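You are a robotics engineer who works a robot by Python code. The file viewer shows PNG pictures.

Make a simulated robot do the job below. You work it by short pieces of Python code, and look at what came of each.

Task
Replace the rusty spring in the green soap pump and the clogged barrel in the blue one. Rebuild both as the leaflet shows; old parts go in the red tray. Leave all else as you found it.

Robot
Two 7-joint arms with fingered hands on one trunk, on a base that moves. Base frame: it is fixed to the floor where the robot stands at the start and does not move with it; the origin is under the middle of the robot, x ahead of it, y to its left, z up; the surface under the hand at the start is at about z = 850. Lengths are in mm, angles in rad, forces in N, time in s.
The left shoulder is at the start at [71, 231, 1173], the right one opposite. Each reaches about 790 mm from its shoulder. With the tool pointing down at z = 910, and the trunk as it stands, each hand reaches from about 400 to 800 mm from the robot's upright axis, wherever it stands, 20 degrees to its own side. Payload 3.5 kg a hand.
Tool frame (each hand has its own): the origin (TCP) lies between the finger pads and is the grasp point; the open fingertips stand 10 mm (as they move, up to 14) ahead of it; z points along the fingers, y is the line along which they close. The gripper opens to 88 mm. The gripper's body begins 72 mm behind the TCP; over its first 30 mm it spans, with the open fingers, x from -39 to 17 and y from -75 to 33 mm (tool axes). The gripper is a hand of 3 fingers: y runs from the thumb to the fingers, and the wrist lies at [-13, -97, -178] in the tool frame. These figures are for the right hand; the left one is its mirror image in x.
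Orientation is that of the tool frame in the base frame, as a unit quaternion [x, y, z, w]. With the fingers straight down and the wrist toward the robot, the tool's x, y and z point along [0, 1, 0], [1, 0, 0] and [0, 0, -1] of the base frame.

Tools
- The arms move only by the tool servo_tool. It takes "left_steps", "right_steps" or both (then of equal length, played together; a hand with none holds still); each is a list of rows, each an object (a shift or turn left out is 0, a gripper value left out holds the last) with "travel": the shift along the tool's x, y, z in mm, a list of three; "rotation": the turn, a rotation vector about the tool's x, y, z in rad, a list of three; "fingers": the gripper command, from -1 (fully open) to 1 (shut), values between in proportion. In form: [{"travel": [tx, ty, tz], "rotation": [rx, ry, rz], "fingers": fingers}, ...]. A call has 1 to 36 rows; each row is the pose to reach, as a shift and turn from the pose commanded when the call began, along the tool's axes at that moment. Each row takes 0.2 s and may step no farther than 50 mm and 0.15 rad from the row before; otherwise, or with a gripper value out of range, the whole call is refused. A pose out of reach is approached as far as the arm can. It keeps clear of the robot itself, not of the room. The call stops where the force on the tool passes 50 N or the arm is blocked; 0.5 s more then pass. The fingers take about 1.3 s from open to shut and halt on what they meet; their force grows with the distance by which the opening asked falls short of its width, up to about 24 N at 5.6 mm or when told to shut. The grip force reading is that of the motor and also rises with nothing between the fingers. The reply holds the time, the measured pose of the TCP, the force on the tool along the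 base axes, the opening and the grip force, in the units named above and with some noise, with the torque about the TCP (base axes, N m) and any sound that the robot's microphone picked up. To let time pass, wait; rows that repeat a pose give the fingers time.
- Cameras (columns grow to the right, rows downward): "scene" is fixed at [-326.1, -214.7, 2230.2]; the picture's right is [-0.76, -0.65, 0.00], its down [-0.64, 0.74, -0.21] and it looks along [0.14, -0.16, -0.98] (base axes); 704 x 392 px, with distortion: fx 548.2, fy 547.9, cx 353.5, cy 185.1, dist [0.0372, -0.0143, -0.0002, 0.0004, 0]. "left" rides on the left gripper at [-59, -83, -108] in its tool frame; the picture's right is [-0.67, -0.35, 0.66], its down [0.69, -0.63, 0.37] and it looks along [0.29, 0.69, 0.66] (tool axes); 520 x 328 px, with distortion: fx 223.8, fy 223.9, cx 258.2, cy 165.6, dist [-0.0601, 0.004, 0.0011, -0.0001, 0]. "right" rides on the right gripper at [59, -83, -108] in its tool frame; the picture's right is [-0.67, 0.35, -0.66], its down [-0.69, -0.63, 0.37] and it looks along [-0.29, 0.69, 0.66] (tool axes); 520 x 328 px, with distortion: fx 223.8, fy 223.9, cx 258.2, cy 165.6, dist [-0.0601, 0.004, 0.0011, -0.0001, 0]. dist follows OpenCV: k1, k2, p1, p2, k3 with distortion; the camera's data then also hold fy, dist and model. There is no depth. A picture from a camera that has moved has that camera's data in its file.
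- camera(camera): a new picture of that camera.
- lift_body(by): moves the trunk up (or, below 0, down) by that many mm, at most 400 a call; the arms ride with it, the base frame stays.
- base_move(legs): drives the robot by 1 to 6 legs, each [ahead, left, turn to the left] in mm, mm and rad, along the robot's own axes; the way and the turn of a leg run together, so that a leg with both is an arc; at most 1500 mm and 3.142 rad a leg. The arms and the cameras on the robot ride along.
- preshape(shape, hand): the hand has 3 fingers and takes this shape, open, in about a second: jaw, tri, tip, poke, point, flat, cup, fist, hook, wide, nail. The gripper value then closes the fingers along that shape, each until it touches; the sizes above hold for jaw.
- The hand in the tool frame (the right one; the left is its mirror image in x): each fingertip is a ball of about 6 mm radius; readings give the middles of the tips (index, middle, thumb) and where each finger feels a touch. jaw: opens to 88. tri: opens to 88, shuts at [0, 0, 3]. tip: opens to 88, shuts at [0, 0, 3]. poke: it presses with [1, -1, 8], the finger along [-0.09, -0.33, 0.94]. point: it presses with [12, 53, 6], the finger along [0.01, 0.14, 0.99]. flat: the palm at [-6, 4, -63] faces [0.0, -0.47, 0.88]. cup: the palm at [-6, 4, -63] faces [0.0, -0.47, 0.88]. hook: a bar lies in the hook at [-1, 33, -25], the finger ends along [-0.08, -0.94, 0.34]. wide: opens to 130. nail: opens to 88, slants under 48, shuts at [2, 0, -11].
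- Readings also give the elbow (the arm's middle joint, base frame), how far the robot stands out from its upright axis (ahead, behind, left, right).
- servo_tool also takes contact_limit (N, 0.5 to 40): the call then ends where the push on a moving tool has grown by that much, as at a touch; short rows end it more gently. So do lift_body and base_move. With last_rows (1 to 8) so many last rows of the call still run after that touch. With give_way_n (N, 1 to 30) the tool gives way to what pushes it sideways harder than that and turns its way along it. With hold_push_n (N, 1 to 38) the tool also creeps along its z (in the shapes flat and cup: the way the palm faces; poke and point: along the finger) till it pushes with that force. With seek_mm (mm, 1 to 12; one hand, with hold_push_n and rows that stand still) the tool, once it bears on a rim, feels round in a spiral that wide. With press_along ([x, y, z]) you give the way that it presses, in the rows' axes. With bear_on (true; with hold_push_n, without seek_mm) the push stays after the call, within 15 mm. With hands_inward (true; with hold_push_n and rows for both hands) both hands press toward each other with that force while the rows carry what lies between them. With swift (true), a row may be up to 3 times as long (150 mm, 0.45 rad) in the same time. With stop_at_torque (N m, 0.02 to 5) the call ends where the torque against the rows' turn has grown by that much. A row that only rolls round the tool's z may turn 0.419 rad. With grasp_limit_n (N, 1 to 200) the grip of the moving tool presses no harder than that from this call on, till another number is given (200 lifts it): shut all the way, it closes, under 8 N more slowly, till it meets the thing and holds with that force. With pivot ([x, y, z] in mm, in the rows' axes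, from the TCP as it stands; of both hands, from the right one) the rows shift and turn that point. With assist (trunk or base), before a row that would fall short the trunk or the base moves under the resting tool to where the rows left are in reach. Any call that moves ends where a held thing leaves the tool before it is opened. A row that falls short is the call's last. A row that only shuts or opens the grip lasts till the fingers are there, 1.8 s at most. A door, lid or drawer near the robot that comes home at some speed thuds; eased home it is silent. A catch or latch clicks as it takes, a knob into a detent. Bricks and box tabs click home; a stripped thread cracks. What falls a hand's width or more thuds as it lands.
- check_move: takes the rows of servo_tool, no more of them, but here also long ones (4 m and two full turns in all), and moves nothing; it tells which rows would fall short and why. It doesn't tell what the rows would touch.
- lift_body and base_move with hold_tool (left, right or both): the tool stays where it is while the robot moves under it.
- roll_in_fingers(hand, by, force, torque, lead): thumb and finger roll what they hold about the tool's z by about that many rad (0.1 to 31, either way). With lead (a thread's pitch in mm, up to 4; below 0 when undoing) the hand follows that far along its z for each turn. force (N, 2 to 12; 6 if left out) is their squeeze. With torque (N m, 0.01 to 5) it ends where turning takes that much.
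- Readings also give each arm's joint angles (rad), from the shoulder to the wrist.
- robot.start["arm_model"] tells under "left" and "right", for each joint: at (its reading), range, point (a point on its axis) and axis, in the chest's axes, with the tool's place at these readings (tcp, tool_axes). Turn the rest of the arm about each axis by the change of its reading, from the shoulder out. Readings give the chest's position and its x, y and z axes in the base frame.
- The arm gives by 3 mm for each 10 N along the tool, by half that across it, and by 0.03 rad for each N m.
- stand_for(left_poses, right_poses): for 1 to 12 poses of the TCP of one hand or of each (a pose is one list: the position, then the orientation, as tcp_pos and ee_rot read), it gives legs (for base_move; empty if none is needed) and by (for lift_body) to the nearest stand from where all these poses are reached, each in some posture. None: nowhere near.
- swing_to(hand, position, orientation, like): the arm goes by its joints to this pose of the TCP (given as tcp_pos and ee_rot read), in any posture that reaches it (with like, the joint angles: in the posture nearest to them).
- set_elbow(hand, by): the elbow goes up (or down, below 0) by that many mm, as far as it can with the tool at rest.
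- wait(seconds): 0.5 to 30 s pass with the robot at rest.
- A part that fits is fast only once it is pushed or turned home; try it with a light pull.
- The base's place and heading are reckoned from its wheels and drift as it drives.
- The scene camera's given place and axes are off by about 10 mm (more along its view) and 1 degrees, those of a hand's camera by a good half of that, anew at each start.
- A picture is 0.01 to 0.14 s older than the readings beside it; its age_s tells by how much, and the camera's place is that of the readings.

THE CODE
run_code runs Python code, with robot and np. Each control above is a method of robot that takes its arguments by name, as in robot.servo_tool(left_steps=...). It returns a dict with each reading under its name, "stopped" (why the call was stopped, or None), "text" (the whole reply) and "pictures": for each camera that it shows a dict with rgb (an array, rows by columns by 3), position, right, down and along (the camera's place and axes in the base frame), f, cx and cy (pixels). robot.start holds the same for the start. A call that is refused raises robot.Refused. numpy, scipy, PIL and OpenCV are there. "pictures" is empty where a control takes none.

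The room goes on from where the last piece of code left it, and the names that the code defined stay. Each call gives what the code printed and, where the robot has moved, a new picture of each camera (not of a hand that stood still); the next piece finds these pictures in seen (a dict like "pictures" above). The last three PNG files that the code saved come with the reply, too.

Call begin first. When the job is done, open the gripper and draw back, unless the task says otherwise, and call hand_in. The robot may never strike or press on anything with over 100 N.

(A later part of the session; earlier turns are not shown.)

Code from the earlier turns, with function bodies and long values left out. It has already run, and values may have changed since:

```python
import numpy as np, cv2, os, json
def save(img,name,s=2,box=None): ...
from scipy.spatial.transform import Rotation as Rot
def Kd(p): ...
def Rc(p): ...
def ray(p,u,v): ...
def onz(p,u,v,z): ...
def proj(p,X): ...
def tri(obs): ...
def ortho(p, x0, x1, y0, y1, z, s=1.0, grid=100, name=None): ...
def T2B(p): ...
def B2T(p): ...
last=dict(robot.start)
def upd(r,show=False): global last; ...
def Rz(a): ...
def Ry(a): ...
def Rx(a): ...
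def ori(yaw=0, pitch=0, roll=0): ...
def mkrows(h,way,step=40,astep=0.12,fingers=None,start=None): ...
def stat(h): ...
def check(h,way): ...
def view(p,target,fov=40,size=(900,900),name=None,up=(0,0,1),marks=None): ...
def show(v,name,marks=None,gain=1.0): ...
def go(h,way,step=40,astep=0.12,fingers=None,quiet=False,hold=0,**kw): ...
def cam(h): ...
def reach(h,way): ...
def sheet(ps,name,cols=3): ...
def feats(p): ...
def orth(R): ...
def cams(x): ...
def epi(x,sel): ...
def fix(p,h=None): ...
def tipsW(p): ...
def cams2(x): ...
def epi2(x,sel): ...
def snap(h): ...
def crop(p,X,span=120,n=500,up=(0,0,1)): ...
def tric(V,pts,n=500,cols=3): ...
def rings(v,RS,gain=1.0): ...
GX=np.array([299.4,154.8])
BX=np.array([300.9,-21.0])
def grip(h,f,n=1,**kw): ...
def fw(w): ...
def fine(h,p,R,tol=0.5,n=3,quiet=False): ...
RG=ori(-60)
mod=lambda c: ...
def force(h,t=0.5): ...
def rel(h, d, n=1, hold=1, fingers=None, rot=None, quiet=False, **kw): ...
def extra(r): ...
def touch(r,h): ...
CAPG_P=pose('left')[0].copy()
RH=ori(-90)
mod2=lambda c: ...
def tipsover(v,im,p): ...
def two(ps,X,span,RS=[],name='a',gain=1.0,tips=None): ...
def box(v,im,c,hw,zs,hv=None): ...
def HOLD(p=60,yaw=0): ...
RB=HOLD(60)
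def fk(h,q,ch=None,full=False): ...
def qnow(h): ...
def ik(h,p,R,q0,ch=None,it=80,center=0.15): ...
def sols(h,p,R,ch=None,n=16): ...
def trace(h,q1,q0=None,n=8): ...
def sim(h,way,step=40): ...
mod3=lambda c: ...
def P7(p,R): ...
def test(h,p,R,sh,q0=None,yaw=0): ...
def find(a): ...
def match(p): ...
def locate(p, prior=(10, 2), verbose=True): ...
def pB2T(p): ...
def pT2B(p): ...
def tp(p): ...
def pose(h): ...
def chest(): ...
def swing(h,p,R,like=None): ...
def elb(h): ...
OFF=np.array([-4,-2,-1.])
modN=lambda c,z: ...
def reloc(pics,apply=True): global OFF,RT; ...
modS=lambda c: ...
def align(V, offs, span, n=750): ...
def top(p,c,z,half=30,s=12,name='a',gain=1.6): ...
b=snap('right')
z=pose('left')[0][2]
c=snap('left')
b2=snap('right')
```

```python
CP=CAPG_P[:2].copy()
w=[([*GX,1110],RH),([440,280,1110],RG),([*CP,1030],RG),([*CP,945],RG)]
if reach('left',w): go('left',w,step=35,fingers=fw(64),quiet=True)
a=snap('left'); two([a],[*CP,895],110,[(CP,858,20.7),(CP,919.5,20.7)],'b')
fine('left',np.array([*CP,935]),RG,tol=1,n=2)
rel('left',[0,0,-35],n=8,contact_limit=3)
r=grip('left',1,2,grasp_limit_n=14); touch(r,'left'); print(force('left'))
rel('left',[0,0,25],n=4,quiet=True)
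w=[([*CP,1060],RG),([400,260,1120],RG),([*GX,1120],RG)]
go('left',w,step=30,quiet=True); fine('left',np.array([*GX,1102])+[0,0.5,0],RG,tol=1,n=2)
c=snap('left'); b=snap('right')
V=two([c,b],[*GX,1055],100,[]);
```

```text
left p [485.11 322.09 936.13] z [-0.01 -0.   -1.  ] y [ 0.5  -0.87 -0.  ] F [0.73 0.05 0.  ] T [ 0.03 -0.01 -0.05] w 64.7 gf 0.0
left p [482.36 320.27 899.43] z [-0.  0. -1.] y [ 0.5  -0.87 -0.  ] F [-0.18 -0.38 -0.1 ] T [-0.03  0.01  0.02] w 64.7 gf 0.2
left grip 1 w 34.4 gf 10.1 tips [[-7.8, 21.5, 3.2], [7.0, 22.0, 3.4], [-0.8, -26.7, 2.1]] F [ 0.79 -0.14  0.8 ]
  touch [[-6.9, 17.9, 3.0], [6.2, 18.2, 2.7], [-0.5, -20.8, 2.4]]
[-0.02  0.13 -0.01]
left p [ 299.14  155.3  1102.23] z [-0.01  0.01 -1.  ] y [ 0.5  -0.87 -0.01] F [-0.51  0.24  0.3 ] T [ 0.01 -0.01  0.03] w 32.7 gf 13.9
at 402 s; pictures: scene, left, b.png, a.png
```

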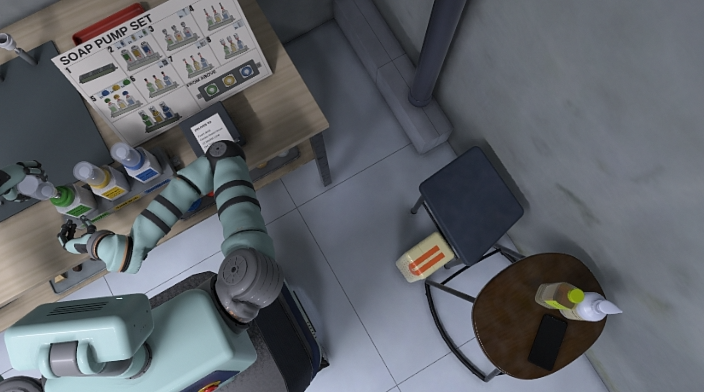

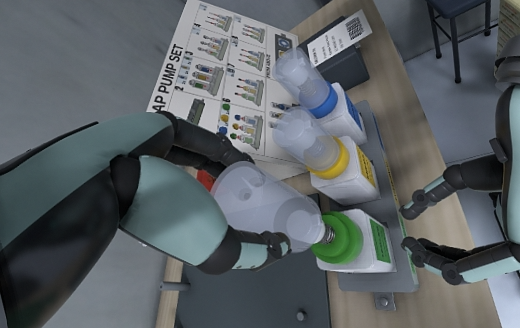

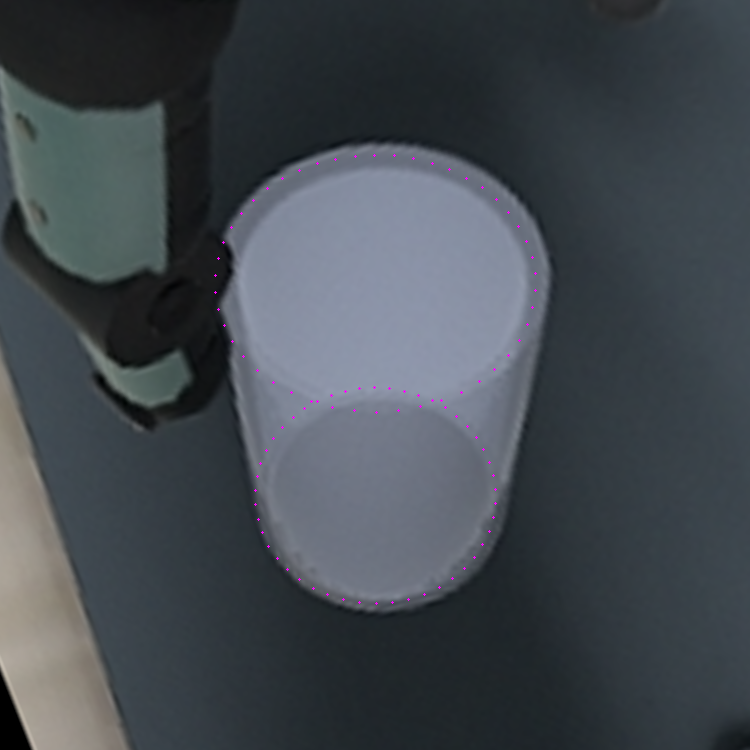

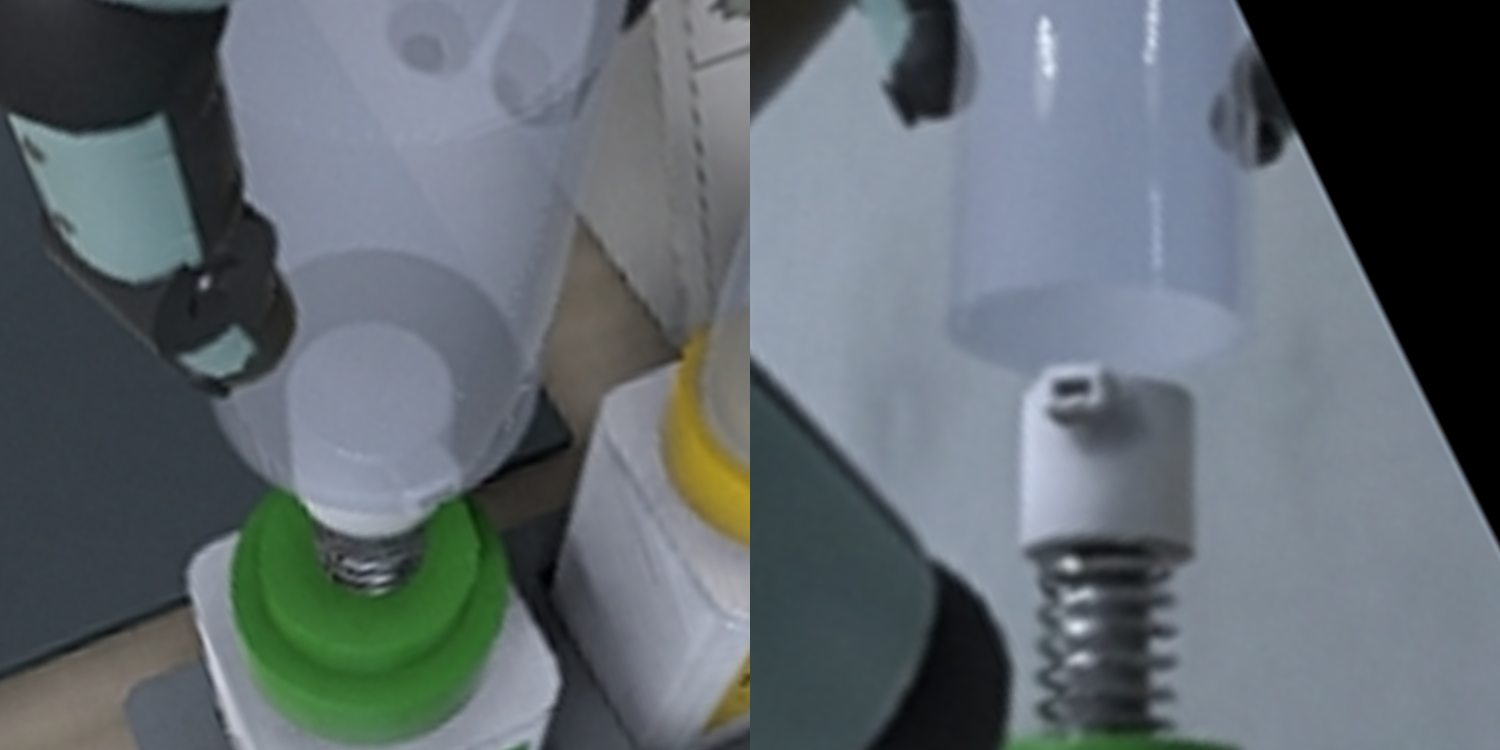

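```python
def axis(V,pts,n=750):
    # pts: per view ((x,y) low,(x,y) high) in sheet pixels
    N=[];D=[]
    for i,(v,(a_,b_)) in enumerate(zip(V,pts)):
        nrm=np.cross(ray(v,a_[0]-i*n,a_[1]),ray(v,b_[0]-i*n,b_[1])); nrm/=np.linalg.norm(nrm); N.append(nrm); D.append(nrm@v['position'])
    a_=np.cross(N[0],N[1]); a_/=np.linalg.norm(a_); a_*=np.sign(a_[2])
    at=lambda z:np.linalg.solve(np.array([N[0],N[1],[0,0,1]]),[D[0],D[1],z])
    print('axis',a_*100,'tilt %.1f deg'%np.degrees(np.arccos(a_[2]))); return a_,at
def level(h,a_,pivot,d=(0,0,0),n=3):
    k=np.cross(a_,[0,0,1]); rv=k/np.linalg.norm(k)*np.arcsin(np.linalg.norm(k))
    p,R=pose(h); dR=Rot.from_rotvec(rv).as_matrix()
    go(h,(np.array(pivot)+dR@(p-pivot)+np.array(d),dR@R),step=5,astep=0.04,hold=1)
ax,at=axis(V,[((373,390),(418,40)),((1098,330),(1102,30))]); print(at(1060))
d=align(V,[3,-10],100)
level('left',ax,at(1060),[*d,0])
c=snap('left'); b=snap('right')
V=two([c,b],[*GX,1070],110,[]);
```

```text
axis [-7.06 -4.1  99.67] tilt 4.7 deg
[ 295.16  156.84 1060.  ]
shift [ 2.15 -0.51]
left p [ 303.27  157.4  1100.73] z [-0.08 -0.04 -1.  ] y [ 0.5  -0.87 -0.01] F [ 0.56 -0.97 -0.3 ] T [-0.01  0.02  0.01] w 32.7 gf 14.2
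   err 1.8 mm 0.1 deg
at 404 s; pictures: scene, left, a.png
```

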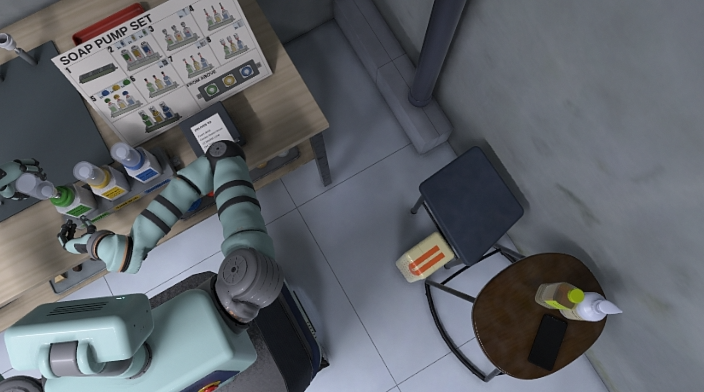

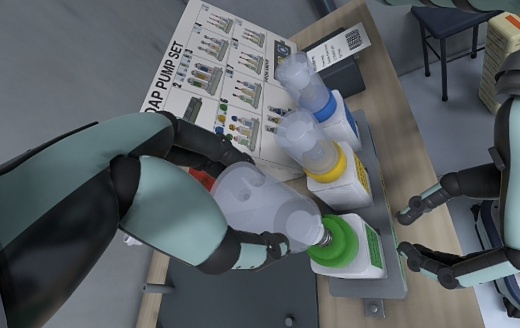

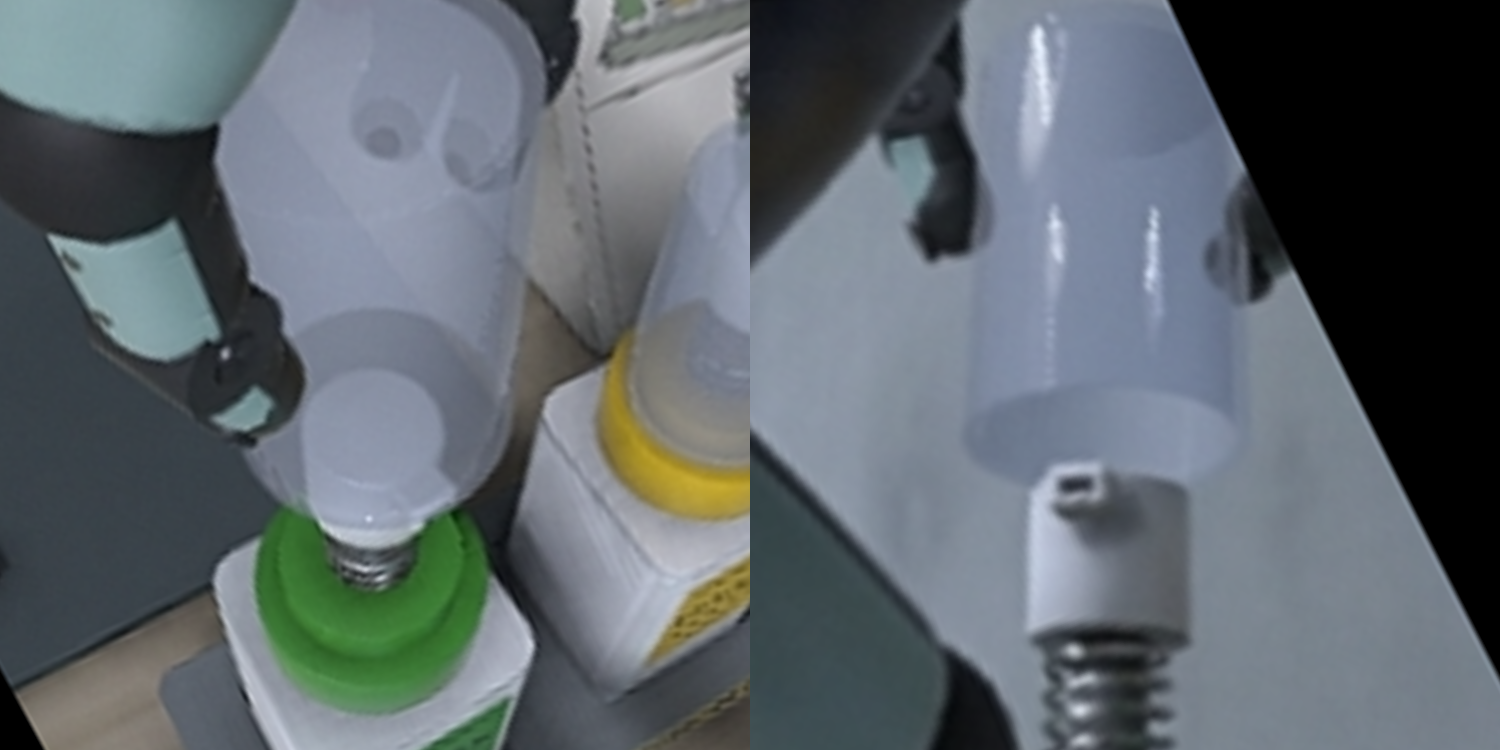

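```python
rel('left',[-0.5,0,-18],n=12,hold=0,contact_limit=2.5); print(force('left'))
z=pose('left')[0][2]
if z<1086: rel('left',[0,0,1053-z],n=14,hold=0,contact_limit=2.5); print(force('left'))
c=snap('left'); b=snap('right')
V=two([c,b],[*GX,1015],90,[]);
```

```text
left p [ 303.16  156.83 1083.13] z [-0.08 -0.04 -1.  ] y [ 0.5  -0.87 -0.01] F [-0.5  -0.07  0.2 ] T [0.02 0.02 0.  ] w 32.7 gf 14.0
[-0.    0.6  -0.27]
left p [ 302.76  155.84 1053.53] z [-0.08 -0.04 -1.  ] y [ 0.5  -0.87 -0.01] F [ 0.95 -0.3  -0.6 ] T [ 0.02  0.02 -0.05] w 32.7 gf 13.9
[ 0.12  0.22 -0.28]
at 412 s; pictures: scene, left, a.png
```

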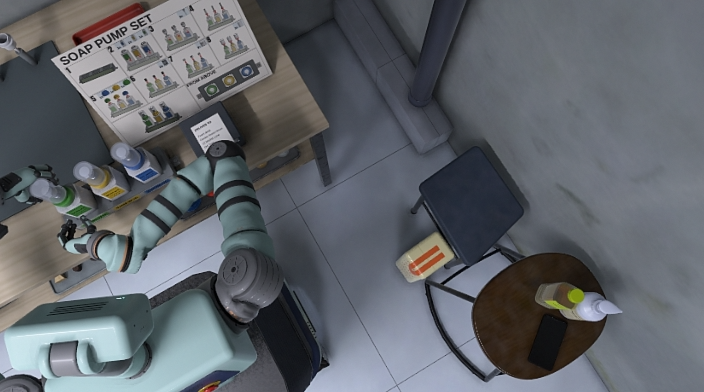

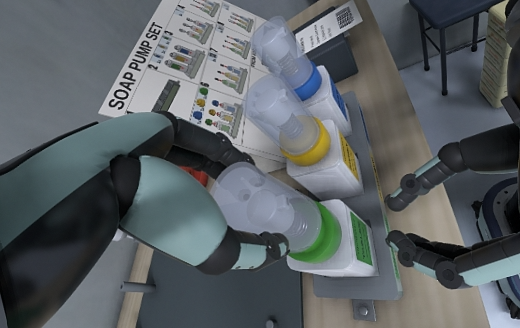

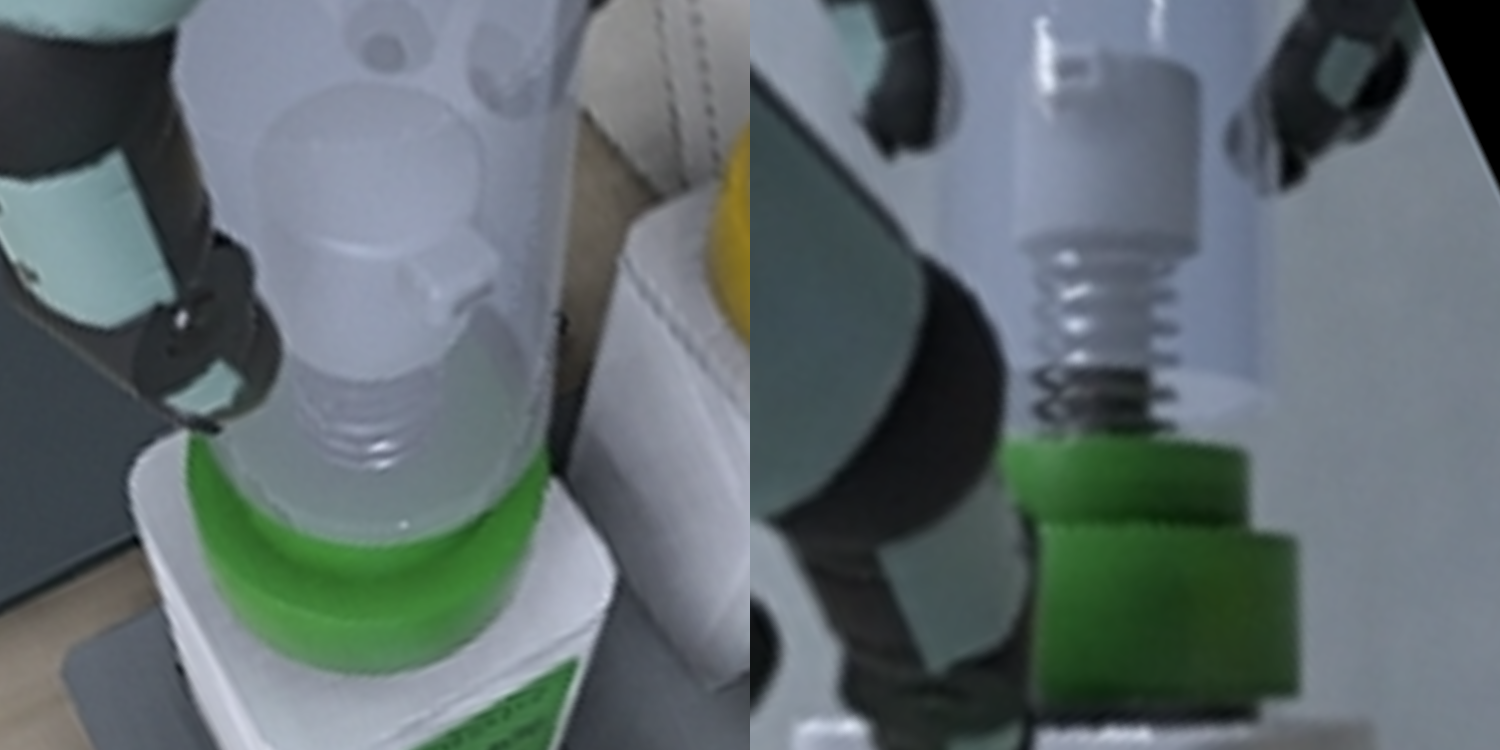

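```python
rel('left',[0.3,0.3,-22],n=20,hold=0,contact_limit=5); print(force('left'))
for i in range(4):
    r=rel('left',[0,0,-1.2],n=1,quiet=True); f=force('left'); print(pose('left')[0],f)
    if f[2]>7: break
c=snap('left'); b=snap('right')
V=two([c,b],[*GX,1015],100,[(GX,996,21),(GX,1058,21)]);
```

```text
STOPPED: stopped in row 18 (left hand): the force on the tool changed by as much as was asked; the commanded pose now lies on the row's line, as far along as the tool got
left p [ 304.06  155.77 1035.43] z [-0.08 -0.04 -1.  ] y [ 0.5  -0.87 -0.01] F [-0.03 -0.22  2.3 ] T [-0.02  0.   -0.04] w 32.6 gf 14.0
[-0.14 -0.2   1.84]
[ 303.57  156.87 1036.03] [-0.1  -0.42  2.95]
[ 303.89  156.56 1035.73] [-0.51 -0.02  5.2 ]
[ 305.23  155.76 1035.23] [-1.24  0.28  8.08]
at 421 s; pictures: scene, left, a.png
```

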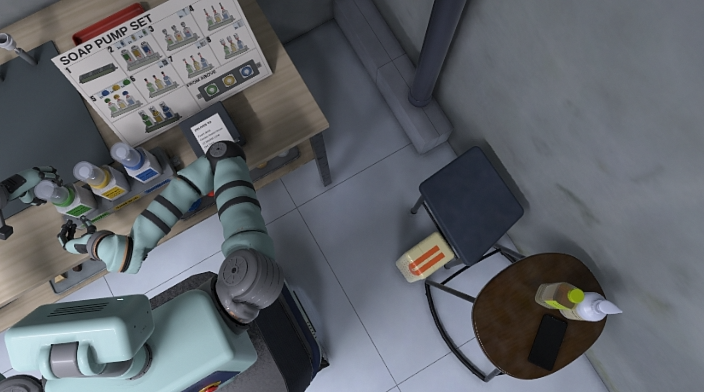

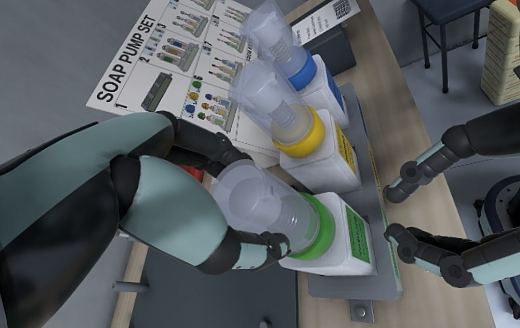

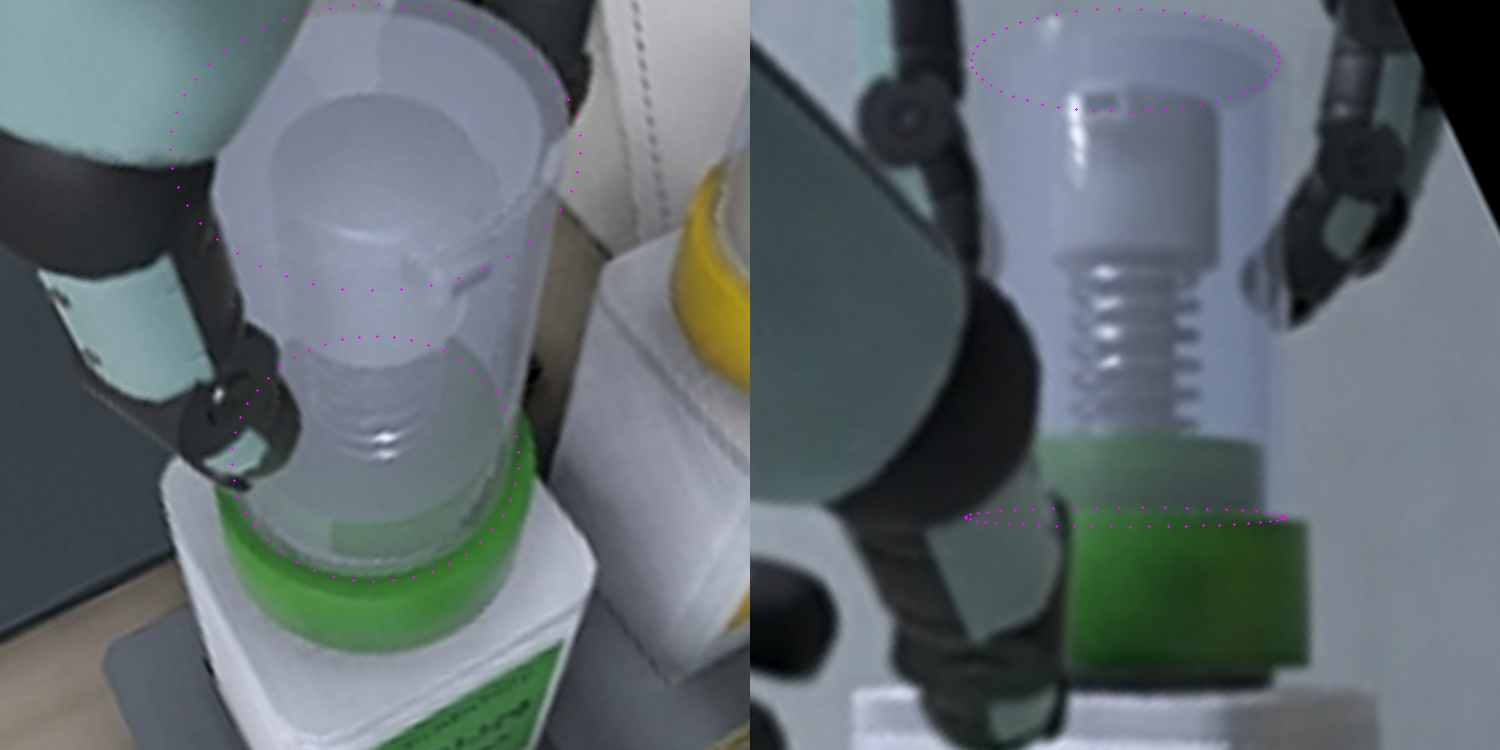

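```python
rel('left',[-1,0,3.5],n=2,quiet=True); print(force('left'))
grip('left',fw(48)); grip('left',fw(64))
rel('left',[0,0,60],n=6,quiet=True)
c=snap('left'); b=snap('right')
two([c,b],[*GX,1020],120,[(GX,996,21),(GX,1058,21)]);
# right observer for blue, left over blue
OBS_B=np.array([231,BX[1],979.])
for nm,w in dict(a=[(OBS_B,RB)],b=[(OBS_B,HOLD(45))],c=[(OBS_B,HOLD(35))]).items():
    print(nm,reach('right',w+[([296,BX[1],942],w[0][1])]))
for y in(-45,-60,-90): print(y,reach('left',[([*GX,1120],RG),([*BX,1120],ori(y)),([*BX,985],ori(y))]))
```

```text
[0.68 0.36 2.76]
left grip -0.09 w 47.7 gf 0.0 tips [[-7.3, 29.4, 3.9], [7.4, 30.1, 2.7], [0.0, -31.0, 3.2]] F [-0.48  0.47  0.9 ]
left grip -0.45 w 65.1 gf 0.2 tips [[-7.1, 38.5, 3.5], [7.3, 36.9, 3.1], [0.4, -39.5, 3.2]] F [ 0.41  0.04 -0.1 ]
right hand would fall short: row 2 (row 2: joint 4 at its end (1 is at the shoulder); short by 84.0 mm and 0.0 rad; another posture of the arm reaches the last pose; with assist the robot looks for a place from which the rows are in reach)
right fingertips at the last pose, as now bent (base frame): [[276.0, -105.0, 934.0], [283.0, -107.0, 946.0], [270.0, -131.0, 940.0]]
a False
right hand would fall short: row 2 (row 2: joint 4 at its end (1 is at the shoulder); short by 53.0 mm and 0.087 rad; another posture of the arm reaches the last pose; with assist the robot looks for a place from which the rows are in reach)
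right fingertips at the last pose, as now bent (base frame): [[274.0, -104.0, 934.0], [284.0, -108.0, 944.0], [270.0, -131.0, 939.0]]
b False
c True
-45 True
-60 True
-90 True
at 427 s; pictures: scene, left, a.png
```

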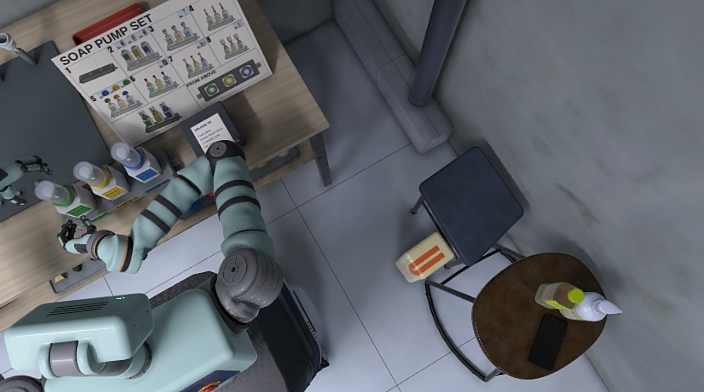

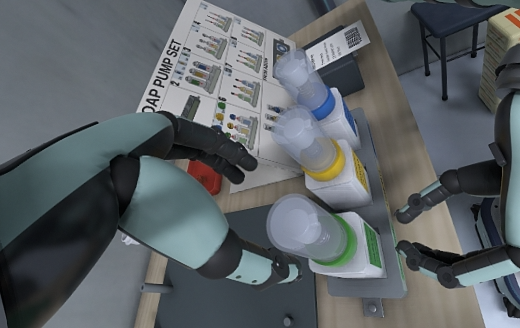

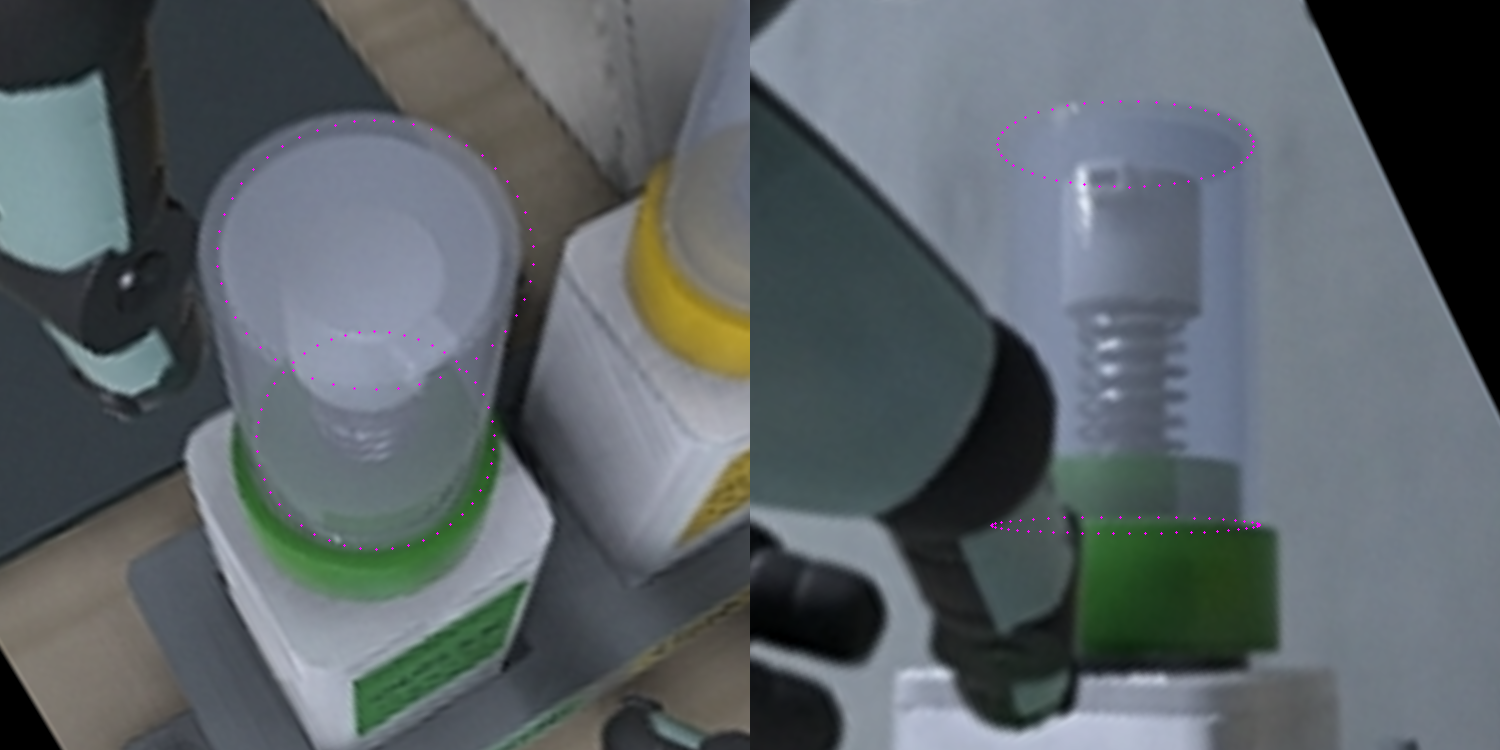

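```python
go('left',([300,170,1150],ori(-30,10)),quiet=True)
go('right',([215,175,990],RB),quiet=True)
r=upd(robot.base_move(legs=[[0,-140,0]])); extra(r); print(last['robot x, y, heading'])
ps=[snap('left')]
for p,R in [([280,60,1150],ori(0,10)),([330,20,1150],ori(-30,0,10)),([360,120,1140],ori(-50,0))]:
    if reach('left',[(p,R)]): go('left',(p,R),quiet=True); ps.append(snap('left'))
for p in ps: locate(p)
reloc(ps); print(OFF); stat('right')
```

```text
[-187.5, 3.8, -0.334]
locate left 312 rms 0.26 dcam [ 0.38  2.41 -2.76] drot(deg) [-0.07 -0.17 -0.18] dTCP [ 0.64  1.96 -2.43]
locate left 262 rms 0.25 dcam [ 0.56  0.12 -1.14] drot(deg) [ 0.06 -0.23 -0.06] dTCP [ 0.94  0.11 -0.69]
locate left 308 rms 0.27 dcam [ 0.11  1.02 -1.28] drot(deg) [-0.01 -0.16 -0.08] dTCP [ 0.39  0.86 -0.99]
locate left 268 rms 0.33 dcam [ 1.31  1.98 -1.49] drot(deg) [ 0.09  0.01 -0.14] dTCP [ 1.24  1.89 -1.54]
reloc 4 [ 2.52  1.21 -1.65 -0.27] rms 0.2719828379080123
[ 1.13  2.11 -1.12]
right p [217.12  41.5  990.18] z [ 0.87 -0.01 -0.5 ] y [ 0.01  1.   -0.  ] F [ 0.36 -0.72 -0.3 ] T [-0.01  0.01 -0.04] w 14.1 gf 0.0
at 437 s; pictures: scene, right, left
```

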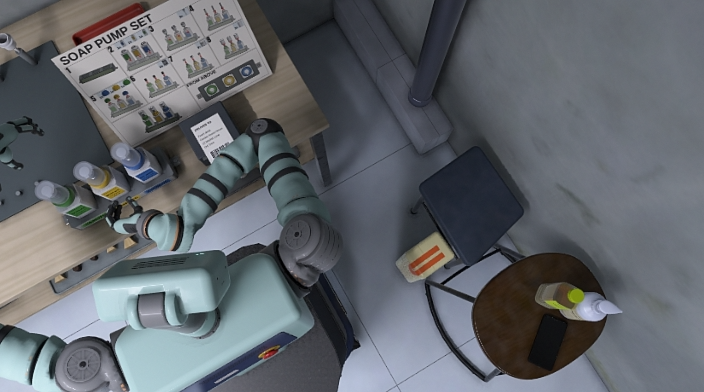

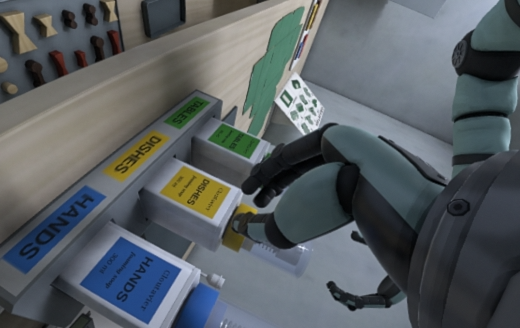

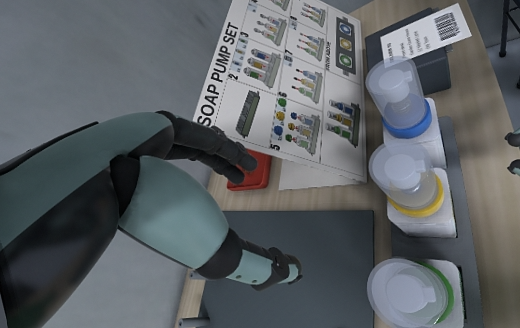

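```python
OFF=OFF+np.array([-1.3,0,0])
OBS_B=np.array([233,BX[1],978.]); PBB=np.array([297,BX[1],942.])
if reach('right',[([220,BX[1],985],RB),(OBS_B,RB),(PBB,RB)]): go('right',[([222,BX[1],985],RB),(OBS_B,RB)],step=20)
print(qnow('right'),elb('right'))
CAP_B=np.array([485,340.]); HD_B=np.array([485,130.]); COL_B=np.array([485,200.]); PIS_B=np.array([480,270.]); ST_R=np.array([413.5,242.6])
for nm,p,z,y in[('cap',CAP_B,890,-15),('head',HD_B,865,-35),('col',COL_B,865,-30),('pis',PIS_B,890,-25),('stud',ST_R,868,-60)]:
    print(nm,reach('left',[([*p,1100],ori(y)),([*p,z],ori(y))]))
RG=ori(-50)
go('left',([*BX,1120],RG),fingers=fw(62),quiet=True); fine('left',np.array([*BX,1078]),RG,tol=1,n=2)
c=snap('left'); b=snap('right')
two([c,b],[*BX,1030],130,[(BX,996,21),(BX,1058,21),(BX,979,23.5)]);
```

```text
right p [234.82 -20.82 977.38] z [ 0.86  0.   -0.5 ] y [-0.  1. -0.] F [0.73 0.04 0.7 ] T [ 0.    0.02 -0.01] w 14.1 gf 0.0
   err 1.9 mm 0.3 deg
[ 1.2   0.64 -1.22  2.42  0.62 -1.6   0.5 ] [ 165.02 -390.37 1037.18]
cap True
head True
col True
pis True
stud True
left p [ 300.02  -19.77 1077.08] z [ 0.  0. -1.] y [ 0.64 -0.77  0.  ] F [-1.3   0.08 -0.3 ] T [-0.02  0.02 -0.01] w 63.3 gf 0.0
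at 443 s; pictures: scene, right, left, a.png
```

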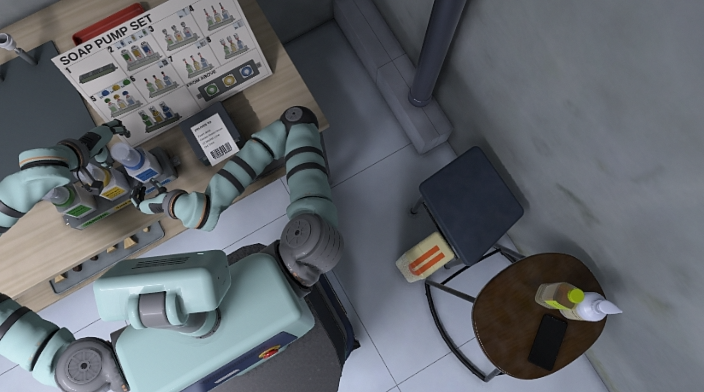

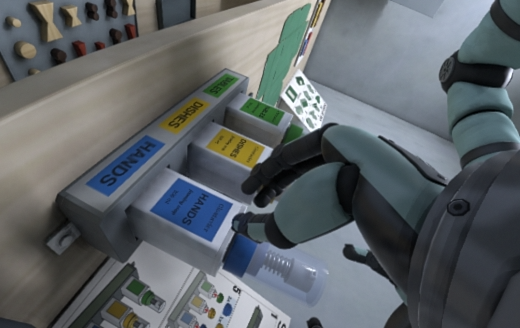

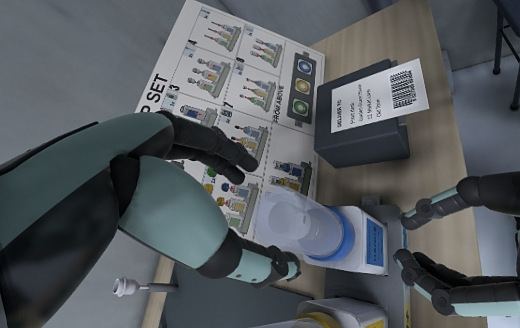

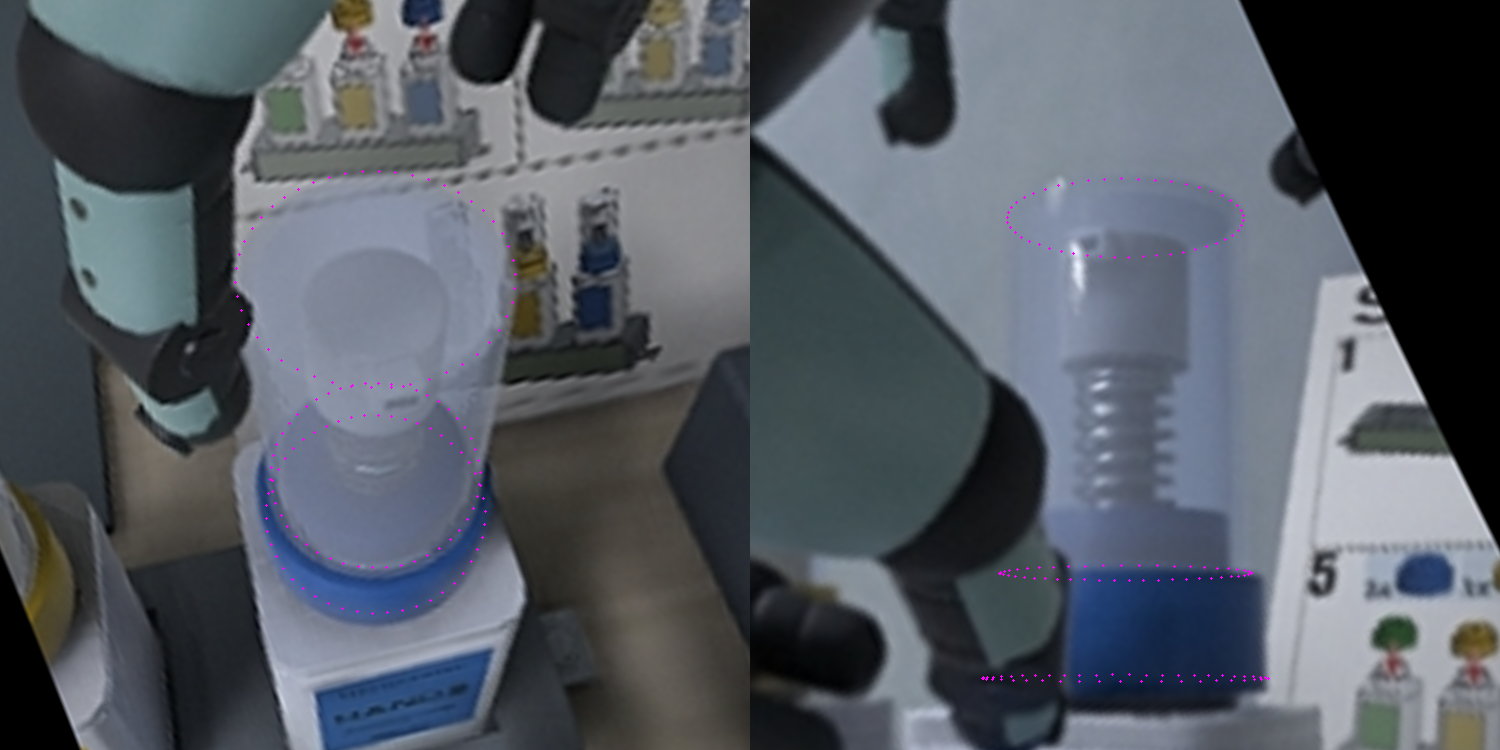

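```python
def setdown(p,R,zc,name=None,via=None,lim=2.2,open1=None,open2=None,up=50):
    w=(via or [])+[([*p,1080],R),([*p,zc+25],R)]
    assert reach('left',w+[([*p,zc-5],R)])
    go('left',w,step=35,quiet=True)
    q=pose('left')[0]; rel('left',[p[0]-q[0],p[1]-q[1],zc+9-q[2]],n=3,quiet=True,contact_limit=3)
    r=rel('left',[0,0,-16],n=16,hold=0,contact_limit=lim); P_=pose('left')[0].copy(); print(force('left'))
    assert r['stopped']
    grip('left',fw(open1)); grip('left',fw(open2))
    rel('left',[0,0,up],n=5,quiet=True)
    return P_
rel('left',[0.5,-1,-39],n=8,contact_limit=4)
r=grip('left',1,2,grasp_limit_n=10); touch(r,'left'); print(force('left'))
rel('left',[0,0,6],n=3,quiet=True); f=force('left'); print(f)
assert f[2]>-0.6
rel('left',[0,0,80],n=12)
b=snap('right'); c=snap('left'); two([c,b],[*BX,1045],140,[],'b')
CAPB_P=setdown(CAP_B,ori(-15),899,via=[([380,100,1125],ori(-35))],open1=50,open2=64,up=60)
a=snap('left'); two([a],[*CAP_B,895],110,[(CAPB_P,858,20.7),(CAPB_P,919.5,20.7)]);
```

```text
left p [ 299.67  -20.   1037.78] z [ 0.  0. -1.] y [ 0.64 -0.77  0.  ] F [-0.29  0.22  0.8 ] T [ 0.02 -0.03  0.01] w 63.3 gf 0.1
left grip 1 w 33.8 gf 6.6 tips [[-6.6, 19.4, 3.4], [7.5, 21.6, 2.7], [0.3, -27.5, 2.7]] F [-0.22  0.03  0.  ]
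  touch [[-5.7, 16.4, 3.8], [6.4, 17.7, 3.5], [0.8, -22.3, 3.0]]
[-0.   -0.11 -0.1 ]
[ 0.23 -0.29 -0.23]
left p [ 301.74  -20.76 1126.98] z [-0.  0. -1.] y [ 0.64 -0.77 -0.  ] F [-0.38  0.18 -0.2 ] T [ 0.01 -0.03  0.  ] w 33.1 gf 9.6
left p [486.68 338.46 920.58] z [ 0.  0. -1.] y [ 0.97 -0.26  0.  ] F [-0.99  1.03  0.2 ] T [-0.01  0.03  0.  ] w 32.9 gf 10.0
   err 4.1 mm 0.1 deg
STOPPED: stopped in row 14 (left hand): the force on the tool changed by as much as was asked; the commanded pose now lies on the row's line, as far along as the tool got
left p [483.22 341.07 899.18] z [-0.  0. -1.] y [ 0.97 -0.26 -0.  ] F [ 0.26 -0.44 -0.7 ] T [-0.01  0.05 -0.02] w 33.3 gf 9.5
[-0.09 -0.07  0.08]
left grip -0.14 w 49.5 gf 0.1 tips [[-6.8, 30.9, 3.4], [7.8, 29.6, 2.4], [0.2, -31.9, 3.4]] F [-0.04  0.41 -0.1 ]
left grip -0.45 w 63.2 gf 0.0 tips [[-7.1, 37.5, 3.8], [8.2, 36.7, 2.7], [-0.4, -38.9, 3.1]] F [-0.1   0.28 -0.2 ]
at 467 s; pictures: scene, left, b.png, a.png
```

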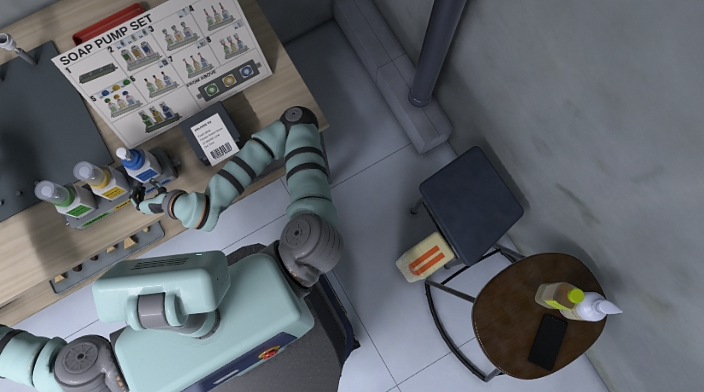

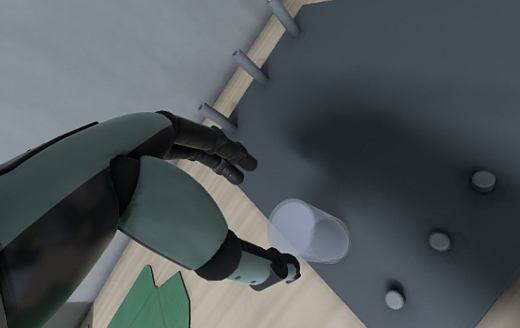

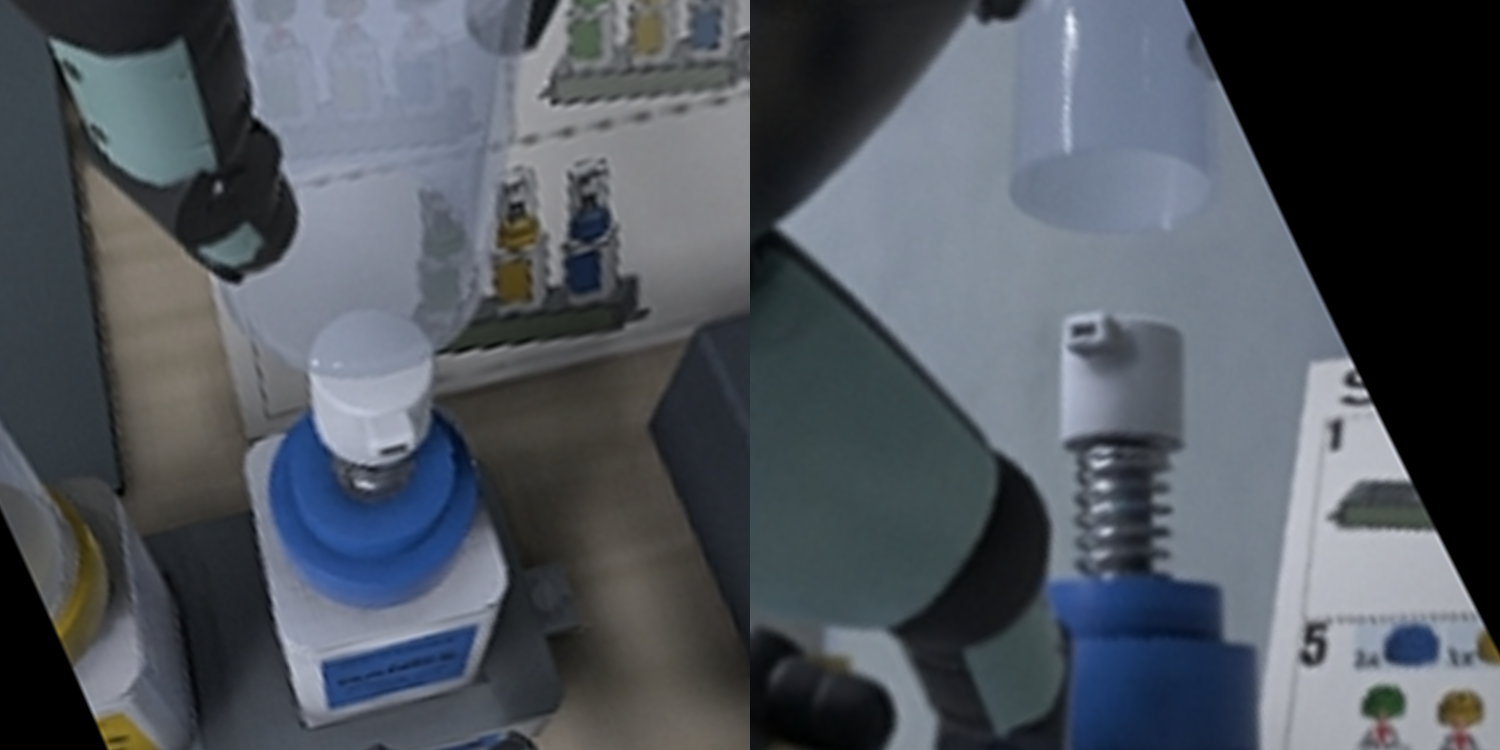

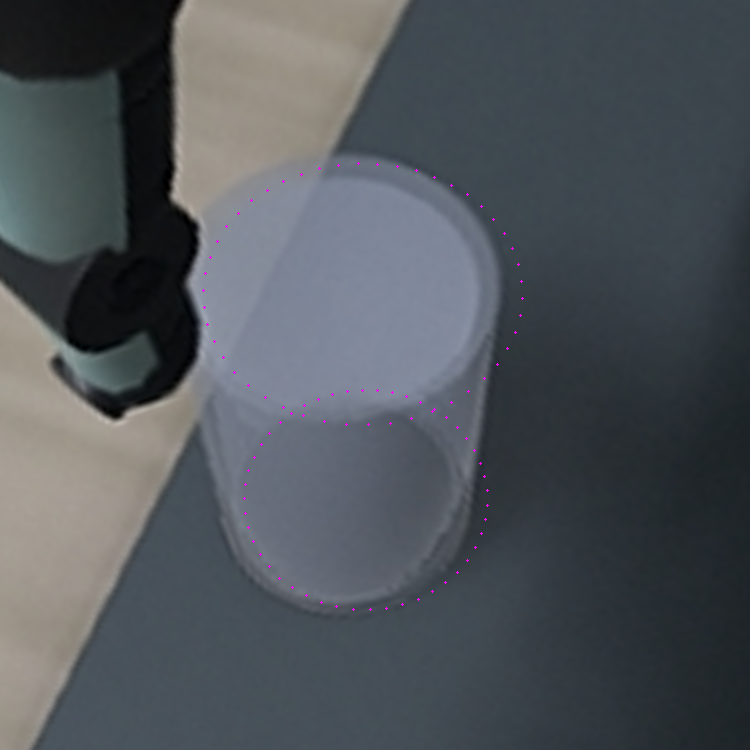

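```python
w=[([*CAP_B,1100],ori(-15)),([380,100,1110],ori(-60)),([*BX,1100],RH),([*BX,1075],RH)]
assert reach('left',w)
go('left',w,step=35,fingers=fw(42),quiet=True)
grip('right',fw(70))
go('right',(PBB,RB),step=10,contact_limit=4)
q=pose('right')[0]
if np.linalg.norm(q-PBB)>1.5: fine('right',PBB,RB,tol=1.2,n=2)
r=grip('right',1,2,grasp_limit_n=22); touch(r,'right'); print('F',force('right'))
q=pose('left')[0]; rel('left',[BX[0]-q[0],BX[1]-q[1],1066-q[2]],n=2,quiet=True)
q=pose('left')[0]; rel('left',[0,0,1044-q[2]],n=6,contact_limit=3)
c=snap('left'); b=snap('right')
two([c,b],[*BX,1030],110,[(BX,1052.7,11.3),(BX,1032,11.3)]);
```

```text
left p [ 303.75  -19.85 1074.88] z [ 0. -0. -1.] y [-0. -1.  0.] F [ 0.82  0.07 -0.9 ] T [-0.02  0.    0.01] w 41.7 gf 0.1
   err 3.1 mm 0.3 deg
right grip -0.59 w 71.1 gf 0.0 tips [[7.4, 40.6, 3.5], [-7.2, 41.4, 3.7], [0.2, -41.9, 3.3]] F [ 0.02  0.54 -0.4 ]
right p [296.83 -20.04 941.78] z [ 0.86  0.   -0.5 ] y [-0.  1. -0.] F [ 0.52 -1.19  0.8 ] T [ 0.    0.   -0.01] w 71.1 gf 0.1
   err 1.0 mm 0.3 deg
right grip 1 w 47.6 gf 22.3 tips [[8.2, 29.5, 2.4], [-7.3, 30.8, 3.9], [0.3, -31.9, 3.4]] F [ 0.34  0.54 -0.4 ]
  touch [[8.0, 26.9, 3.2], [-7.2, 27.5, 3.2], [0.7, -28.4, 3.5]]
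F [-0.18  0.71 -0.09]
left p [ 298.03  -19.83 1043.18] z [ 0.01 -0.   -1.  ] y [-0. -1.  0.] F [ 0.28  0.1  -0.7 ] T [-0.02 -0.01  0.02] w 41.7 gf 0.1
at 482 s; pictures: scene, right, left, a.png
```

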